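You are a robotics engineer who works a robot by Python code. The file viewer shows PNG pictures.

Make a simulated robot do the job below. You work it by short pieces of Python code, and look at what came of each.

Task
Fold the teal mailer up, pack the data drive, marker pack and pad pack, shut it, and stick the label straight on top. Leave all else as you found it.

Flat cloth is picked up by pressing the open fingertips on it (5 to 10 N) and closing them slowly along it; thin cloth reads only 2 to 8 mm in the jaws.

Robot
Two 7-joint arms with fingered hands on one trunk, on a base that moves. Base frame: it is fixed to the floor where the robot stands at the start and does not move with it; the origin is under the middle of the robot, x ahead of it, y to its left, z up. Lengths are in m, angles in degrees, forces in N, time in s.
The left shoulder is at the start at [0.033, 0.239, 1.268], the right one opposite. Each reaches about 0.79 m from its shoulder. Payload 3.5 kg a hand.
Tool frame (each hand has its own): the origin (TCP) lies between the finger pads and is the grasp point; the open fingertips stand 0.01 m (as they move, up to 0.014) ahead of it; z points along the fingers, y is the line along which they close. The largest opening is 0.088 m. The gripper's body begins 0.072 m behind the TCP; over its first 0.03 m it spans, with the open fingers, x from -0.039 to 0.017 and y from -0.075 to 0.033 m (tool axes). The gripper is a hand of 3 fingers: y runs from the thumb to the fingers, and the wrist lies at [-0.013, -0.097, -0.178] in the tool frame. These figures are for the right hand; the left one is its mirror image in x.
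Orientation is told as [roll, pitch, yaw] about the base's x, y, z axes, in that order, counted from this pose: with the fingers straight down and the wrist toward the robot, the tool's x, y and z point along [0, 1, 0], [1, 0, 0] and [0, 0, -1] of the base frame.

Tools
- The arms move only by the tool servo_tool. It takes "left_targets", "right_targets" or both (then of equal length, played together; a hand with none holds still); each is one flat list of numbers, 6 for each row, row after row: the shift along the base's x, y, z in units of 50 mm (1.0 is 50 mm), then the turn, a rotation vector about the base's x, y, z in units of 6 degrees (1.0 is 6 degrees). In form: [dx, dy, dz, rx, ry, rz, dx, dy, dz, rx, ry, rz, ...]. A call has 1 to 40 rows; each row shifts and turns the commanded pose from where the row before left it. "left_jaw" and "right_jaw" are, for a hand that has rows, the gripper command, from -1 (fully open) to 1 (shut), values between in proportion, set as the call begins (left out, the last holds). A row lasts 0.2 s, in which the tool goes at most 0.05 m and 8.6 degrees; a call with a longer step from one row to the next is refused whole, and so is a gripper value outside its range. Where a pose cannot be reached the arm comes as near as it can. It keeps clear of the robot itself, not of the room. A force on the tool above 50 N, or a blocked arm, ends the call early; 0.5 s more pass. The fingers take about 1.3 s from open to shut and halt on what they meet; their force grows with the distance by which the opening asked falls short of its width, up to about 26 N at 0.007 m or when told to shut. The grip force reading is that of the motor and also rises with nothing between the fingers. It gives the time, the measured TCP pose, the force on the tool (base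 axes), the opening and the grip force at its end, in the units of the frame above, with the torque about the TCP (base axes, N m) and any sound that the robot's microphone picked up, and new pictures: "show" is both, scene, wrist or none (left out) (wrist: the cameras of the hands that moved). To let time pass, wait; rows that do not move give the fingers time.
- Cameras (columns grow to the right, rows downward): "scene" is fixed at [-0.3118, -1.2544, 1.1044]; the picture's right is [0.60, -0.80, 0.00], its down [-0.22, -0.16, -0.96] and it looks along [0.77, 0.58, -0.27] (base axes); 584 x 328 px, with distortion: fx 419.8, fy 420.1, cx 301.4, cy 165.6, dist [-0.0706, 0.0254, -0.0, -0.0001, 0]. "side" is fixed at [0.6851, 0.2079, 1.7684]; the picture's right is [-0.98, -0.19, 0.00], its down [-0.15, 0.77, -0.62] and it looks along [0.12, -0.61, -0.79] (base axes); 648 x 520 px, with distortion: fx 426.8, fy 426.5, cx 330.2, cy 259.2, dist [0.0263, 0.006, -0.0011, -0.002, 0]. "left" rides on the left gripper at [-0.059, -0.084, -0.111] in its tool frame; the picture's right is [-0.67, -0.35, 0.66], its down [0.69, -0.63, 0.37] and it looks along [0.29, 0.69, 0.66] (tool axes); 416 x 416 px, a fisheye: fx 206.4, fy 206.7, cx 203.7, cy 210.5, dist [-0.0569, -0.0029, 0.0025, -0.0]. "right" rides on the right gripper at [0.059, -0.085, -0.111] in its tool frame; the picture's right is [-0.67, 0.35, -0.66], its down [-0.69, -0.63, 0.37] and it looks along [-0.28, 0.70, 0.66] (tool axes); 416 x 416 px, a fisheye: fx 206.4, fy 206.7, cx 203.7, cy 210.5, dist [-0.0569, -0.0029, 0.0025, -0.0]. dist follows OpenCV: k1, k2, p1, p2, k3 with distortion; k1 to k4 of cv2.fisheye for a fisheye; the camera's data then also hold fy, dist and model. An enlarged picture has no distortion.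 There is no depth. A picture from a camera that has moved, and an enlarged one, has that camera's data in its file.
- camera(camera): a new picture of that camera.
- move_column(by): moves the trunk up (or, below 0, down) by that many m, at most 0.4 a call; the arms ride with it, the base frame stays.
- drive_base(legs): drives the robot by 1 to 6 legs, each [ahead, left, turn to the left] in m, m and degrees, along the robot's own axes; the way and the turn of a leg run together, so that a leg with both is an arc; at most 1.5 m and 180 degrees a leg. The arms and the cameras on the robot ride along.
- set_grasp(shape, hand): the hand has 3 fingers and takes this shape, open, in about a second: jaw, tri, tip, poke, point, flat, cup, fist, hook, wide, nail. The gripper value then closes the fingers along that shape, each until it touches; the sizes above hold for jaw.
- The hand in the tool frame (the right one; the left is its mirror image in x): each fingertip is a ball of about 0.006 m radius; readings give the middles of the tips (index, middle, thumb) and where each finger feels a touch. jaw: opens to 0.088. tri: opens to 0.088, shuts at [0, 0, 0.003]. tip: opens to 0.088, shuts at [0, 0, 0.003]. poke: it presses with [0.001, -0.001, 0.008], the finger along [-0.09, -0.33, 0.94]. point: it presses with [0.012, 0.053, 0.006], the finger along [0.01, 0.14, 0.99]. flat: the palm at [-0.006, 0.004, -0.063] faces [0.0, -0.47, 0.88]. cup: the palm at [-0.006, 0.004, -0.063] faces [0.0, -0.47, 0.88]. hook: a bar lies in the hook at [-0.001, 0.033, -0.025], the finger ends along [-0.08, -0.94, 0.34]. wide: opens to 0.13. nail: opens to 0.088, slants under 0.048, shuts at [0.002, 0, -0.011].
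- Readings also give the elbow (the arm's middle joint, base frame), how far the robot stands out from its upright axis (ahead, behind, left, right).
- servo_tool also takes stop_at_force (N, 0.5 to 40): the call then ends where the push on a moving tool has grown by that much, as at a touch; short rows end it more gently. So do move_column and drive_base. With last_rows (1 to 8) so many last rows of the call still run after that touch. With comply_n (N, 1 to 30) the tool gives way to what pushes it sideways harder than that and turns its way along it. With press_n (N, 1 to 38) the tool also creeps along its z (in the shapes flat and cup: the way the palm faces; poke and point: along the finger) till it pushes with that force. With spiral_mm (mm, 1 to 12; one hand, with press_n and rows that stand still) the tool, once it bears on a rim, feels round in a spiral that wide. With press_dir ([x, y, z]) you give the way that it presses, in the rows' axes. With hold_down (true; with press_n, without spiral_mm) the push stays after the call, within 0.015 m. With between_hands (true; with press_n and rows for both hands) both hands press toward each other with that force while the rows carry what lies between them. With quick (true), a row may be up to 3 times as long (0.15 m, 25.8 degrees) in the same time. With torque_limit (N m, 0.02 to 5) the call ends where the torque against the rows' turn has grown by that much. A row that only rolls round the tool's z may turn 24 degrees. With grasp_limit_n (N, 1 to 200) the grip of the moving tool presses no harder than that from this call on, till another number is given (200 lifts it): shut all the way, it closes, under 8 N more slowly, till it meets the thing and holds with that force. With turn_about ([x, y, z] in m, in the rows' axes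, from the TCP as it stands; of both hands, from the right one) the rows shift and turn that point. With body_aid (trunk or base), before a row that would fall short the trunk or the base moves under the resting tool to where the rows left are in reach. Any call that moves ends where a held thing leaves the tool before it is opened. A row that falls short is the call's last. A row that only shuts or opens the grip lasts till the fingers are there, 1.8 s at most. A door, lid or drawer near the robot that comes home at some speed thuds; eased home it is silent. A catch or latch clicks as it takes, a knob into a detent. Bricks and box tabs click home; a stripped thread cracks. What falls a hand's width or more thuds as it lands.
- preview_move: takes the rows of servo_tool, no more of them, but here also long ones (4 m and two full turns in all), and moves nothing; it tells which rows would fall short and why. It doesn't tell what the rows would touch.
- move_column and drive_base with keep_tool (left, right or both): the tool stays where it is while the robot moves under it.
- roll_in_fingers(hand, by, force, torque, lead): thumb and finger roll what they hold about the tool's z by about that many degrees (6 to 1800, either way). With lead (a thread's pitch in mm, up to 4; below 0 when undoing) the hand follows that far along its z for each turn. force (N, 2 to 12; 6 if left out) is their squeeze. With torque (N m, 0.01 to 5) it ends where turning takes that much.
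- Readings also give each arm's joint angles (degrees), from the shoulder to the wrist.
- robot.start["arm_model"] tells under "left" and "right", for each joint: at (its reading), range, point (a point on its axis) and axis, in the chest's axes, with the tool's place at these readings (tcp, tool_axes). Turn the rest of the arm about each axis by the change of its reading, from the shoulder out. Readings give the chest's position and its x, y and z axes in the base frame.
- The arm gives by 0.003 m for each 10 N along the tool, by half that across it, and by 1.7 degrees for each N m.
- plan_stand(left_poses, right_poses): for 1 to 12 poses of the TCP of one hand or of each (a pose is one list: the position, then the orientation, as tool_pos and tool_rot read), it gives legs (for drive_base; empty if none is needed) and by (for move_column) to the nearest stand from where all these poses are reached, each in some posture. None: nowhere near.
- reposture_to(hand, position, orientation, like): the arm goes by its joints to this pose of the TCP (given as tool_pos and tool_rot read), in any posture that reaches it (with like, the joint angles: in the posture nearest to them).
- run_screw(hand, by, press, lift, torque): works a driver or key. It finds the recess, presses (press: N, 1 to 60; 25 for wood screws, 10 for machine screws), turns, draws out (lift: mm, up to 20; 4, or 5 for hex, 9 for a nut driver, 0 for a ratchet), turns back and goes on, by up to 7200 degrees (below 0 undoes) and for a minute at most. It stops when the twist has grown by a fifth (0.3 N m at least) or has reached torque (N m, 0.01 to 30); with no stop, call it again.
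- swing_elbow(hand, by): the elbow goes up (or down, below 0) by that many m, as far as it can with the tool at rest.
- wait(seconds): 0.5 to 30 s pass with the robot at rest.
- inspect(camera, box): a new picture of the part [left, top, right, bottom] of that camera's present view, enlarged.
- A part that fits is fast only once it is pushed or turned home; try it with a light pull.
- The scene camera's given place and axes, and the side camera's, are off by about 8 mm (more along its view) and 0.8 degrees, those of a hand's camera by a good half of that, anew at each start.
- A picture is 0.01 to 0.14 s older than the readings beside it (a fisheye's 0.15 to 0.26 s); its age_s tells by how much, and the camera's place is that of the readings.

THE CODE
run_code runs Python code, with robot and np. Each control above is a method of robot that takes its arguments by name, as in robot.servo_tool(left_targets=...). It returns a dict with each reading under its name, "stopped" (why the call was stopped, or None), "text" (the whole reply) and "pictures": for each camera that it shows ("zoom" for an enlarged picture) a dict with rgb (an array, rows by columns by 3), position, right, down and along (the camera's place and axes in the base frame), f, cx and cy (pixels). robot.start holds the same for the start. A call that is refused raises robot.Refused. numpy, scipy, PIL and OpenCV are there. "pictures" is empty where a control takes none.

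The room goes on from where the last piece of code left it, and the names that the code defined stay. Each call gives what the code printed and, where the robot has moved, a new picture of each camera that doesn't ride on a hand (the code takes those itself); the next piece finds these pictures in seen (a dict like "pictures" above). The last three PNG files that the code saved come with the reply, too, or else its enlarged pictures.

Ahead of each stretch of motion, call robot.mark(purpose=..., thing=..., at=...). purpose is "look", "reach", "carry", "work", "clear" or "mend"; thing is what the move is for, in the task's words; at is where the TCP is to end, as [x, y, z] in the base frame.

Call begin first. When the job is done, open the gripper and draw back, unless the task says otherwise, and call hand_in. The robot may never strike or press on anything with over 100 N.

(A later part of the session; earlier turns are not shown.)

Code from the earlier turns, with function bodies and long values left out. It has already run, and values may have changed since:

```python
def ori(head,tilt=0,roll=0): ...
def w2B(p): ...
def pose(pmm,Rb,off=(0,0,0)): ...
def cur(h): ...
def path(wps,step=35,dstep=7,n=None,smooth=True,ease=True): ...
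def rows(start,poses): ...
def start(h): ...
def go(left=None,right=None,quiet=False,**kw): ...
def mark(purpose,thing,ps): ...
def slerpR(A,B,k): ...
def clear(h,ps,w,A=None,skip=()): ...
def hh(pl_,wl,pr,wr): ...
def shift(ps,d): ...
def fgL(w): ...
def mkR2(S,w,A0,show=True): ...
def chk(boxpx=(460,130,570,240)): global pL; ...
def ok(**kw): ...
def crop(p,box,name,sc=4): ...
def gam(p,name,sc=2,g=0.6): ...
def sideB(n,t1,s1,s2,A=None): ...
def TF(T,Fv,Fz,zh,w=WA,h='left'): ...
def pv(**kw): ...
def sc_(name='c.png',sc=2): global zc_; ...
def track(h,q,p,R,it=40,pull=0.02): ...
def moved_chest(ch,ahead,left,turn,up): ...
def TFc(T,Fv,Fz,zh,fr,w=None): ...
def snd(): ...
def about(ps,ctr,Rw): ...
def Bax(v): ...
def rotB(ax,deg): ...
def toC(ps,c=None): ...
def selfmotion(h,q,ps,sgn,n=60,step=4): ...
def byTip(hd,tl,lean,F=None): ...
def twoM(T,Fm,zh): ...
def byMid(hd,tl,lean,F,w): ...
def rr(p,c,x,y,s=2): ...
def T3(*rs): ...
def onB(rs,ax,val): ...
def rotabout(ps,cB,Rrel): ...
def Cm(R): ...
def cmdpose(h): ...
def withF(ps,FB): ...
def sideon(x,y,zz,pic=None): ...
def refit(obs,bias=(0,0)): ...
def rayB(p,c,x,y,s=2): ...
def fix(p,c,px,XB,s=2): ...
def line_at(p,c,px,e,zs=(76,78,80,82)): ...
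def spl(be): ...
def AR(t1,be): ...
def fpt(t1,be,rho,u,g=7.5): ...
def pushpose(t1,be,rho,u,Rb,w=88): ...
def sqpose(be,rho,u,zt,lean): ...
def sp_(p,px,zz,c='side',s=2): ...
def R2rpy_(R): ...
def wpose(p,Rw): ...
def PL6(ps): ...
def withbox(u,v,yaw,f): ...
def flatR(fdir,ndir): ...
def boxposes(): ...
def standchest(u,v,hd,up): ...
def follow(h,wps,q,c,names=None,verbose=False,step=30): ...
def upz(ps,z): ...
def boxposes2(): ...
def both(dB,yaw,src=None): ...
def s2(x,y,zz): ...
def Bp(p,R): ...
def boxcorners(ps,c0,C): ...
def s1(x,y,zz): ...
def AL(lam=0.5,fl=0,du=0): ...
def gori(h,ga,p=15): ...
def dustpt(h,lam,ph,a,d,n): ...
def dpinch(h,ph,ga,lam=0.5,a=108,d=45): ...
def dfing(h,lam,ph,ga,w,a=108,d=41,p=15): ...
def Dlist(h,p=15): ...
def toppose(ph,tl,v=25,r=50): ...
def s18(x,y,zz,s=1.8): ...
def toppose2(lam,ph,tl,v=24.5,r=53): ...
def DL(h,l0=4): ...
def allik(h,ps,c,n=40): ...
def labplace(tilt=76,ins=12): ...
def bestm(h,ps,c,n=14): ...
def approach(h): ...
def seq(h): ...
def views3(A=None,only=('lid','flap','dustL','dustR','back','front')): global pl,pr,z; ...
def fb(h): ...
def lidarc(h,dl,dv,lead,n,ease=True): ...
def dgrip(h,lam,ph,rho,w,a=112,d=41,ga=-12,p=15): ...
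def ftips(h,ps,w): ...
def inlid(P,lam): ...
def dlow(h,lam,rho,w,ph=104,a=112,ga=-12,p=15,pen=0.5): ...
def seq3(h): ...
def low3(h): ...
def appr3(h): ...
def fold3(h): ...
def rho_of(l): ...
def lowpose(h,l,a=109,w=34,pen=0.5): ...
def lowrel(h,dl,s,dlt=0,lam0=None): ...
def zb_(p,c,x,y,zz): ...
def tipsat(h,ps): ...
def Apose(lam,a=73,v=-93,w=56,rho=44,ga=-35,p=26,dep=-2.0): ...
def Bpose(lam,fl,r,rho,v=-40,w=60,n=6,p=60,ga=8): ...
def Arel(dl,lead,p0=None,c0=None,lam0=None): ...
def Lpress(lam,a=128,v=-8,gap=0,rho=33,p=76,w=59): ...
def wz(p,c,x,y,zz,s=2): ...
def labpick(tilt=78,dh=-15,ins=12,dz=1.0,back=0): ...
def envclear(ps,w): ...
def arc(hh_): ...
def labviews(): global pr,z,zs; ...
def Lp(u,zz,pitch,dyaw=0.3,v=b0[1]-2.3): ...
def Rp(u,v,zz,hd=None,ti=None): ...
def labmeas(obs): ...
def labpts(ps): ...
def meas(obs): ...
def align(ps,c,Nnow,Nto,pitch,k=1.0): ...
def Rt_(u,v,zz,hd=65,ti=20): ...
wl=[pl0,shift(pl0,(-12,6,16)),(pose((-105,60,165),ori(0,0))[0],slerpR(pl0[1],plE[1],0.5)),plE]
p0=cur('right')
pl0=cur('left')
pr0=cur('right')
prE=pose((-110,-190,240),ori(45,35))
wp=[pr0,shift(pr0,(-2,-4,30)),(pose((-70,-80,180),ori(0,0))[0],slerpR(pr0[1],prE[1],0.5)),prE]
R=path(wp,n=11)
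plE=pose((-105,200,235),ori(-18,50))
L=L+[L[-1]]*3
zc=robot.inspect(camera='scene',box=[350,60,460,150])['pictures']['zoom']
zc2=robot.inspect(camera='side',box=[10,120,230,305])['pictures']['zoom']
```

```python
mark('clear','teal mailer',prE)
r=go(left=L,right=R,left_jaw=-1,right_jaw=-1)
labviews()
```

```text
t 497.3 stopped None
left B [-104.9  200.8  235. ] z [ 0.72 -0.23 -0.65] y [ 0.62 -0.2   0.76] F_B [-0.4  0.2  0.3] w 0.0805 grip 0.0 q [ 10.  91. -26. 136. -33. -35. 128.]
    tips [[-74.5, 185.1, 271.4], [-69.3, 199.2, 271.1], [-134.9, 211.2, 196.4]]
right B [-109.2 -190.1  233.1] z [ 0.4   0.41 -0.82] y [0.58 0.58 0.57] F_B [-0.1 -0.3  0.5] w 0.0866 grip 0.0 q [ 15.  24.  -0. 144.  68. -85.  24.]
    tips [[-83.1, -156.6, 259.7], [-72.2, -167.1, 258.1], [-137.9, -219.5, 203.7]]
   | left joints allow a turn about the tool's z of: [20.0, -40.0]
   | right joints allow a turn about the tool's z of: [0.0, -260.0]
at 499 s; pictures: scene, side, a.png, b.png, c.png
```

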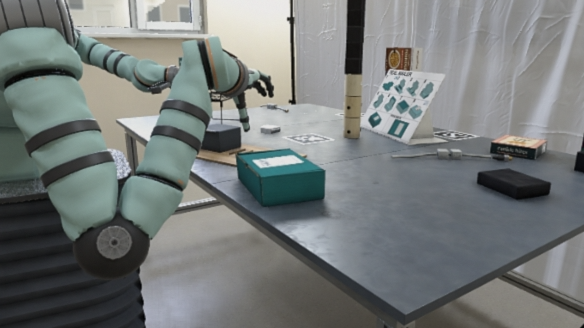

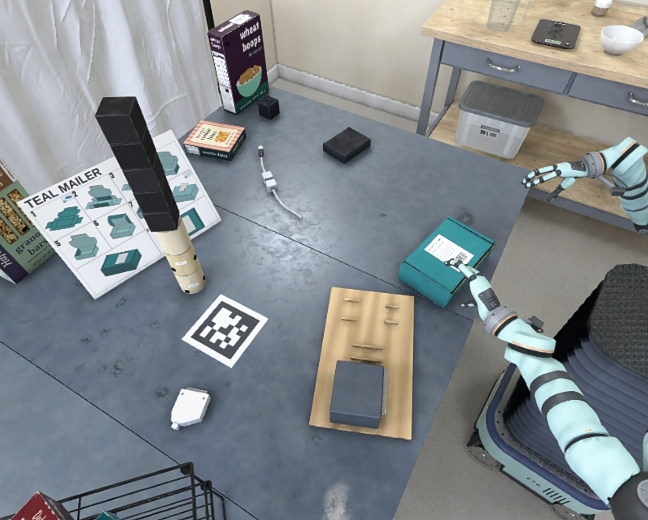

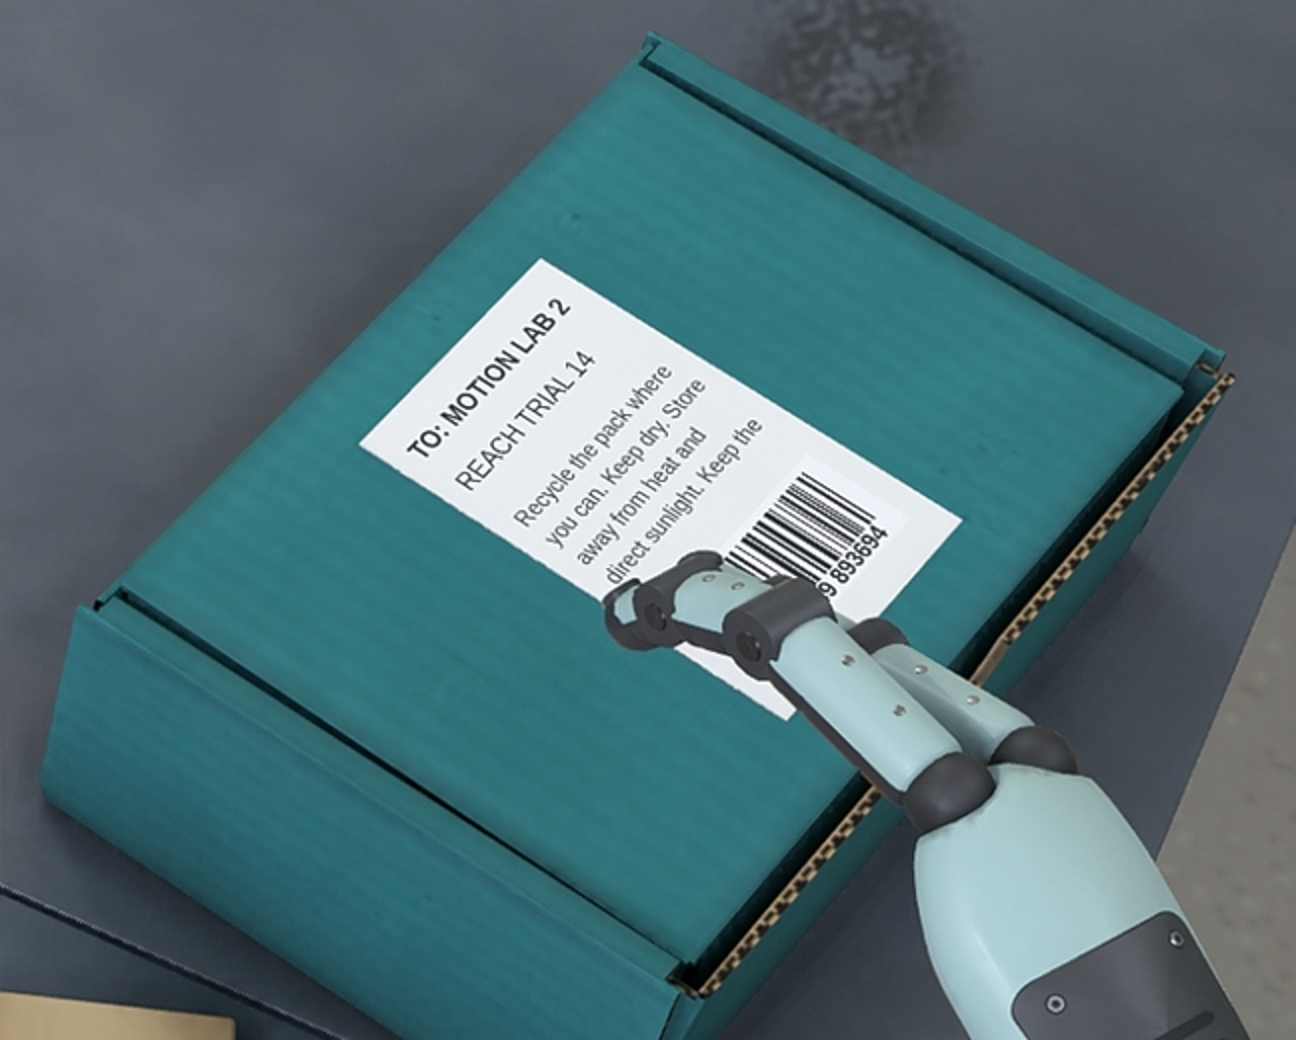

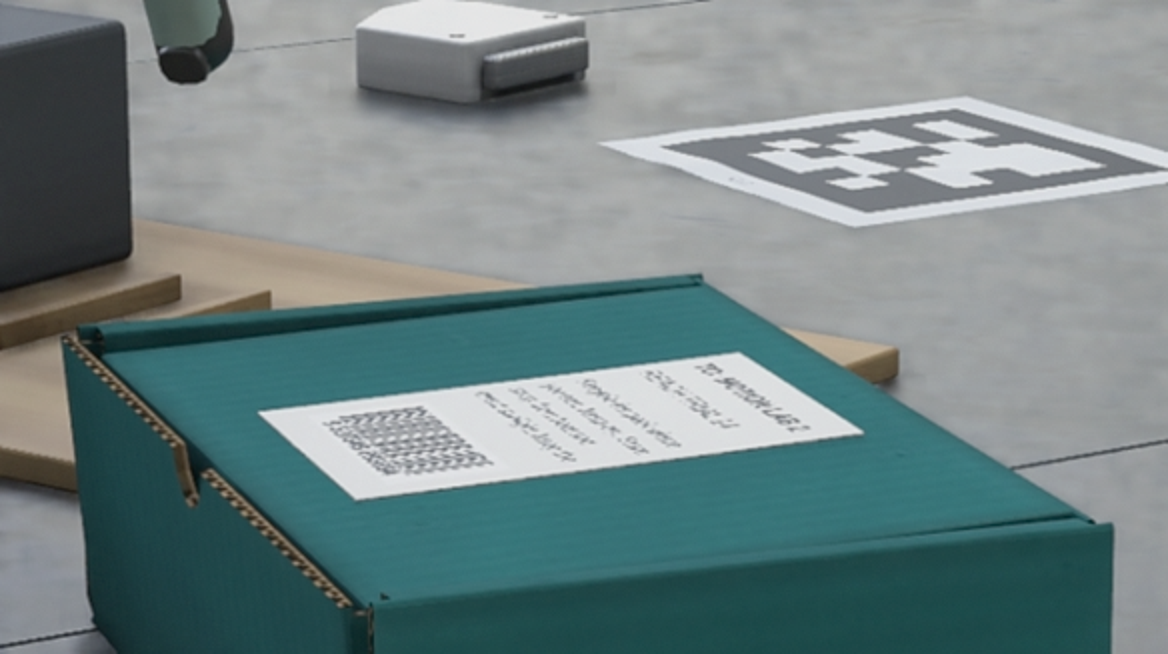

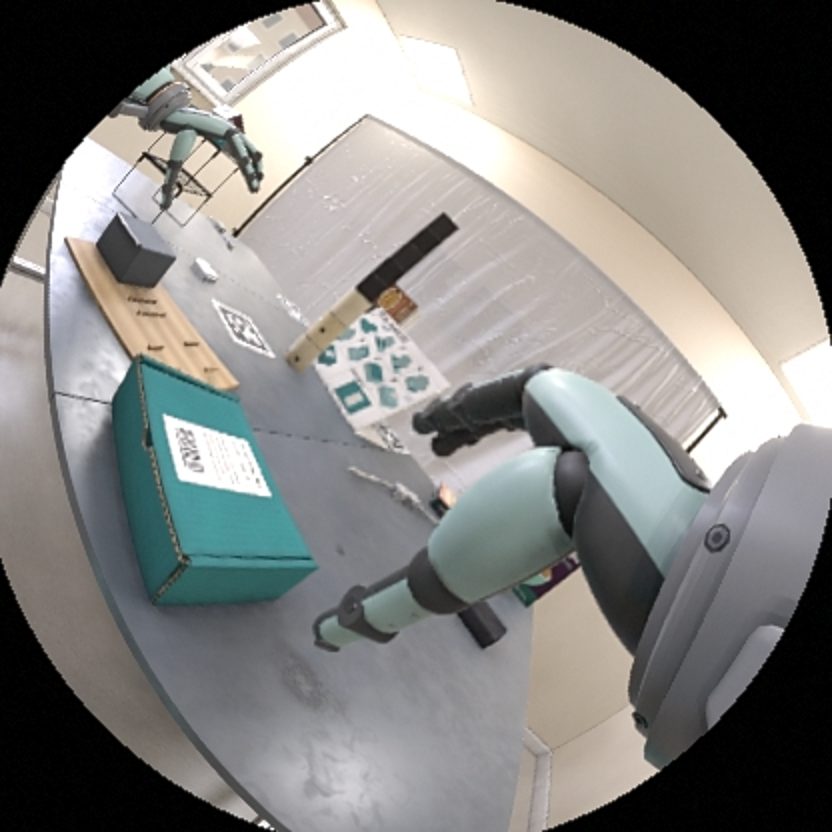

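```python
from PIL import Image
c={'FR':s18(541,258,73.6,2),'FL':s18(359,444,73.6,2),'NR':s18(963,520,71,2),'NL':s18(789,721,71,2)}
print(c)
try:
    P={k:np.array(v,float)[:2] for k,v in c.items()}
    ax=(P['FR']+P['FL']-P['NR']-P['NL'])/2
    print('label yaw',np.degrees(np.arctan2(ax[1],ax[0])),'centre',sum(P.values())/4,'len',np.linalg.norm(ax))
except Exception as e: print(e)
a=robot.start['pictures']['side']['rgb']; b=robot.camera(camera='side')['pictures']['side']['rgb']
Image.fromarray(np.hstack([a,b]).astype(np.uint8)).save('a.png')
a=robot.start['pictures']['scene']['rgb']; b=robot.camera(camera='scene')['pictures']['scene']['rgb']
Image.fromarray(np.hstack([a,b]).astype(np.uint8)).save('b.png')
pl=robot.camera(camera='left')['pictures']['left']; gam(pl,'c.png',2,0.8)
```

```text
{'FR': array([ 58.5, -38.7,  73.6]), 'FL': array([58.5, 38.2, 73.6]), 'NR': array([-56.9, -37.6,  71. ]), 'NL': array([-57.2,  38.9,  71. ])}
label yaw -0.4462584061322434 centre [0.725 0.2  ] len 115.55350492304422
at 502 s; pictures: a.png, b.png, c.png
```

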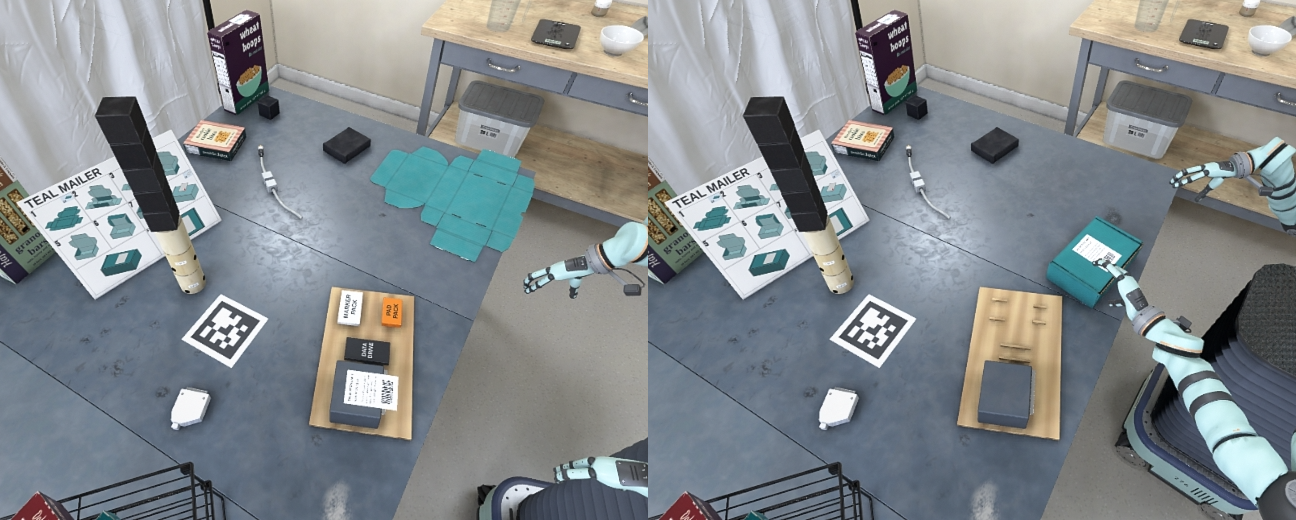

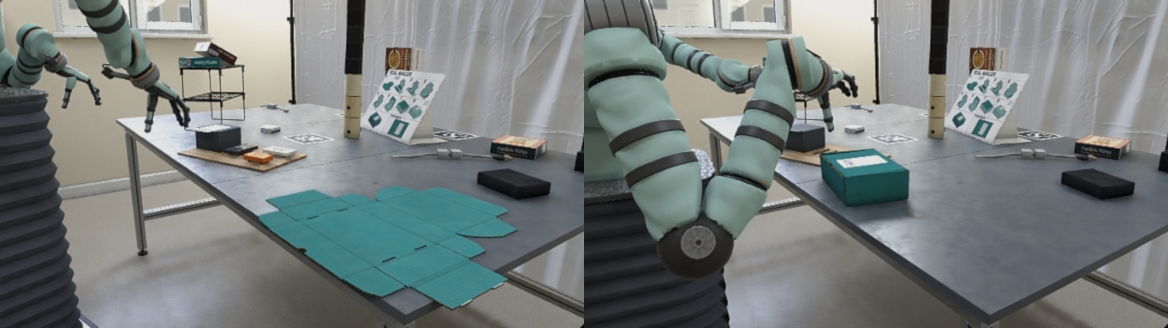

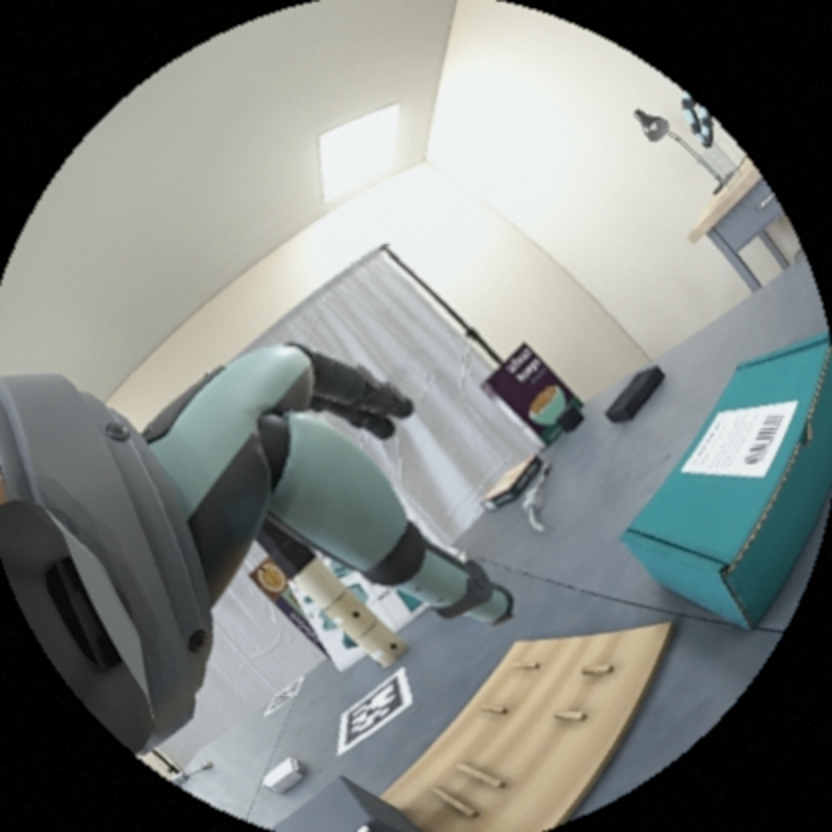

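Request:
hand_in()

```text
Handed in.
```

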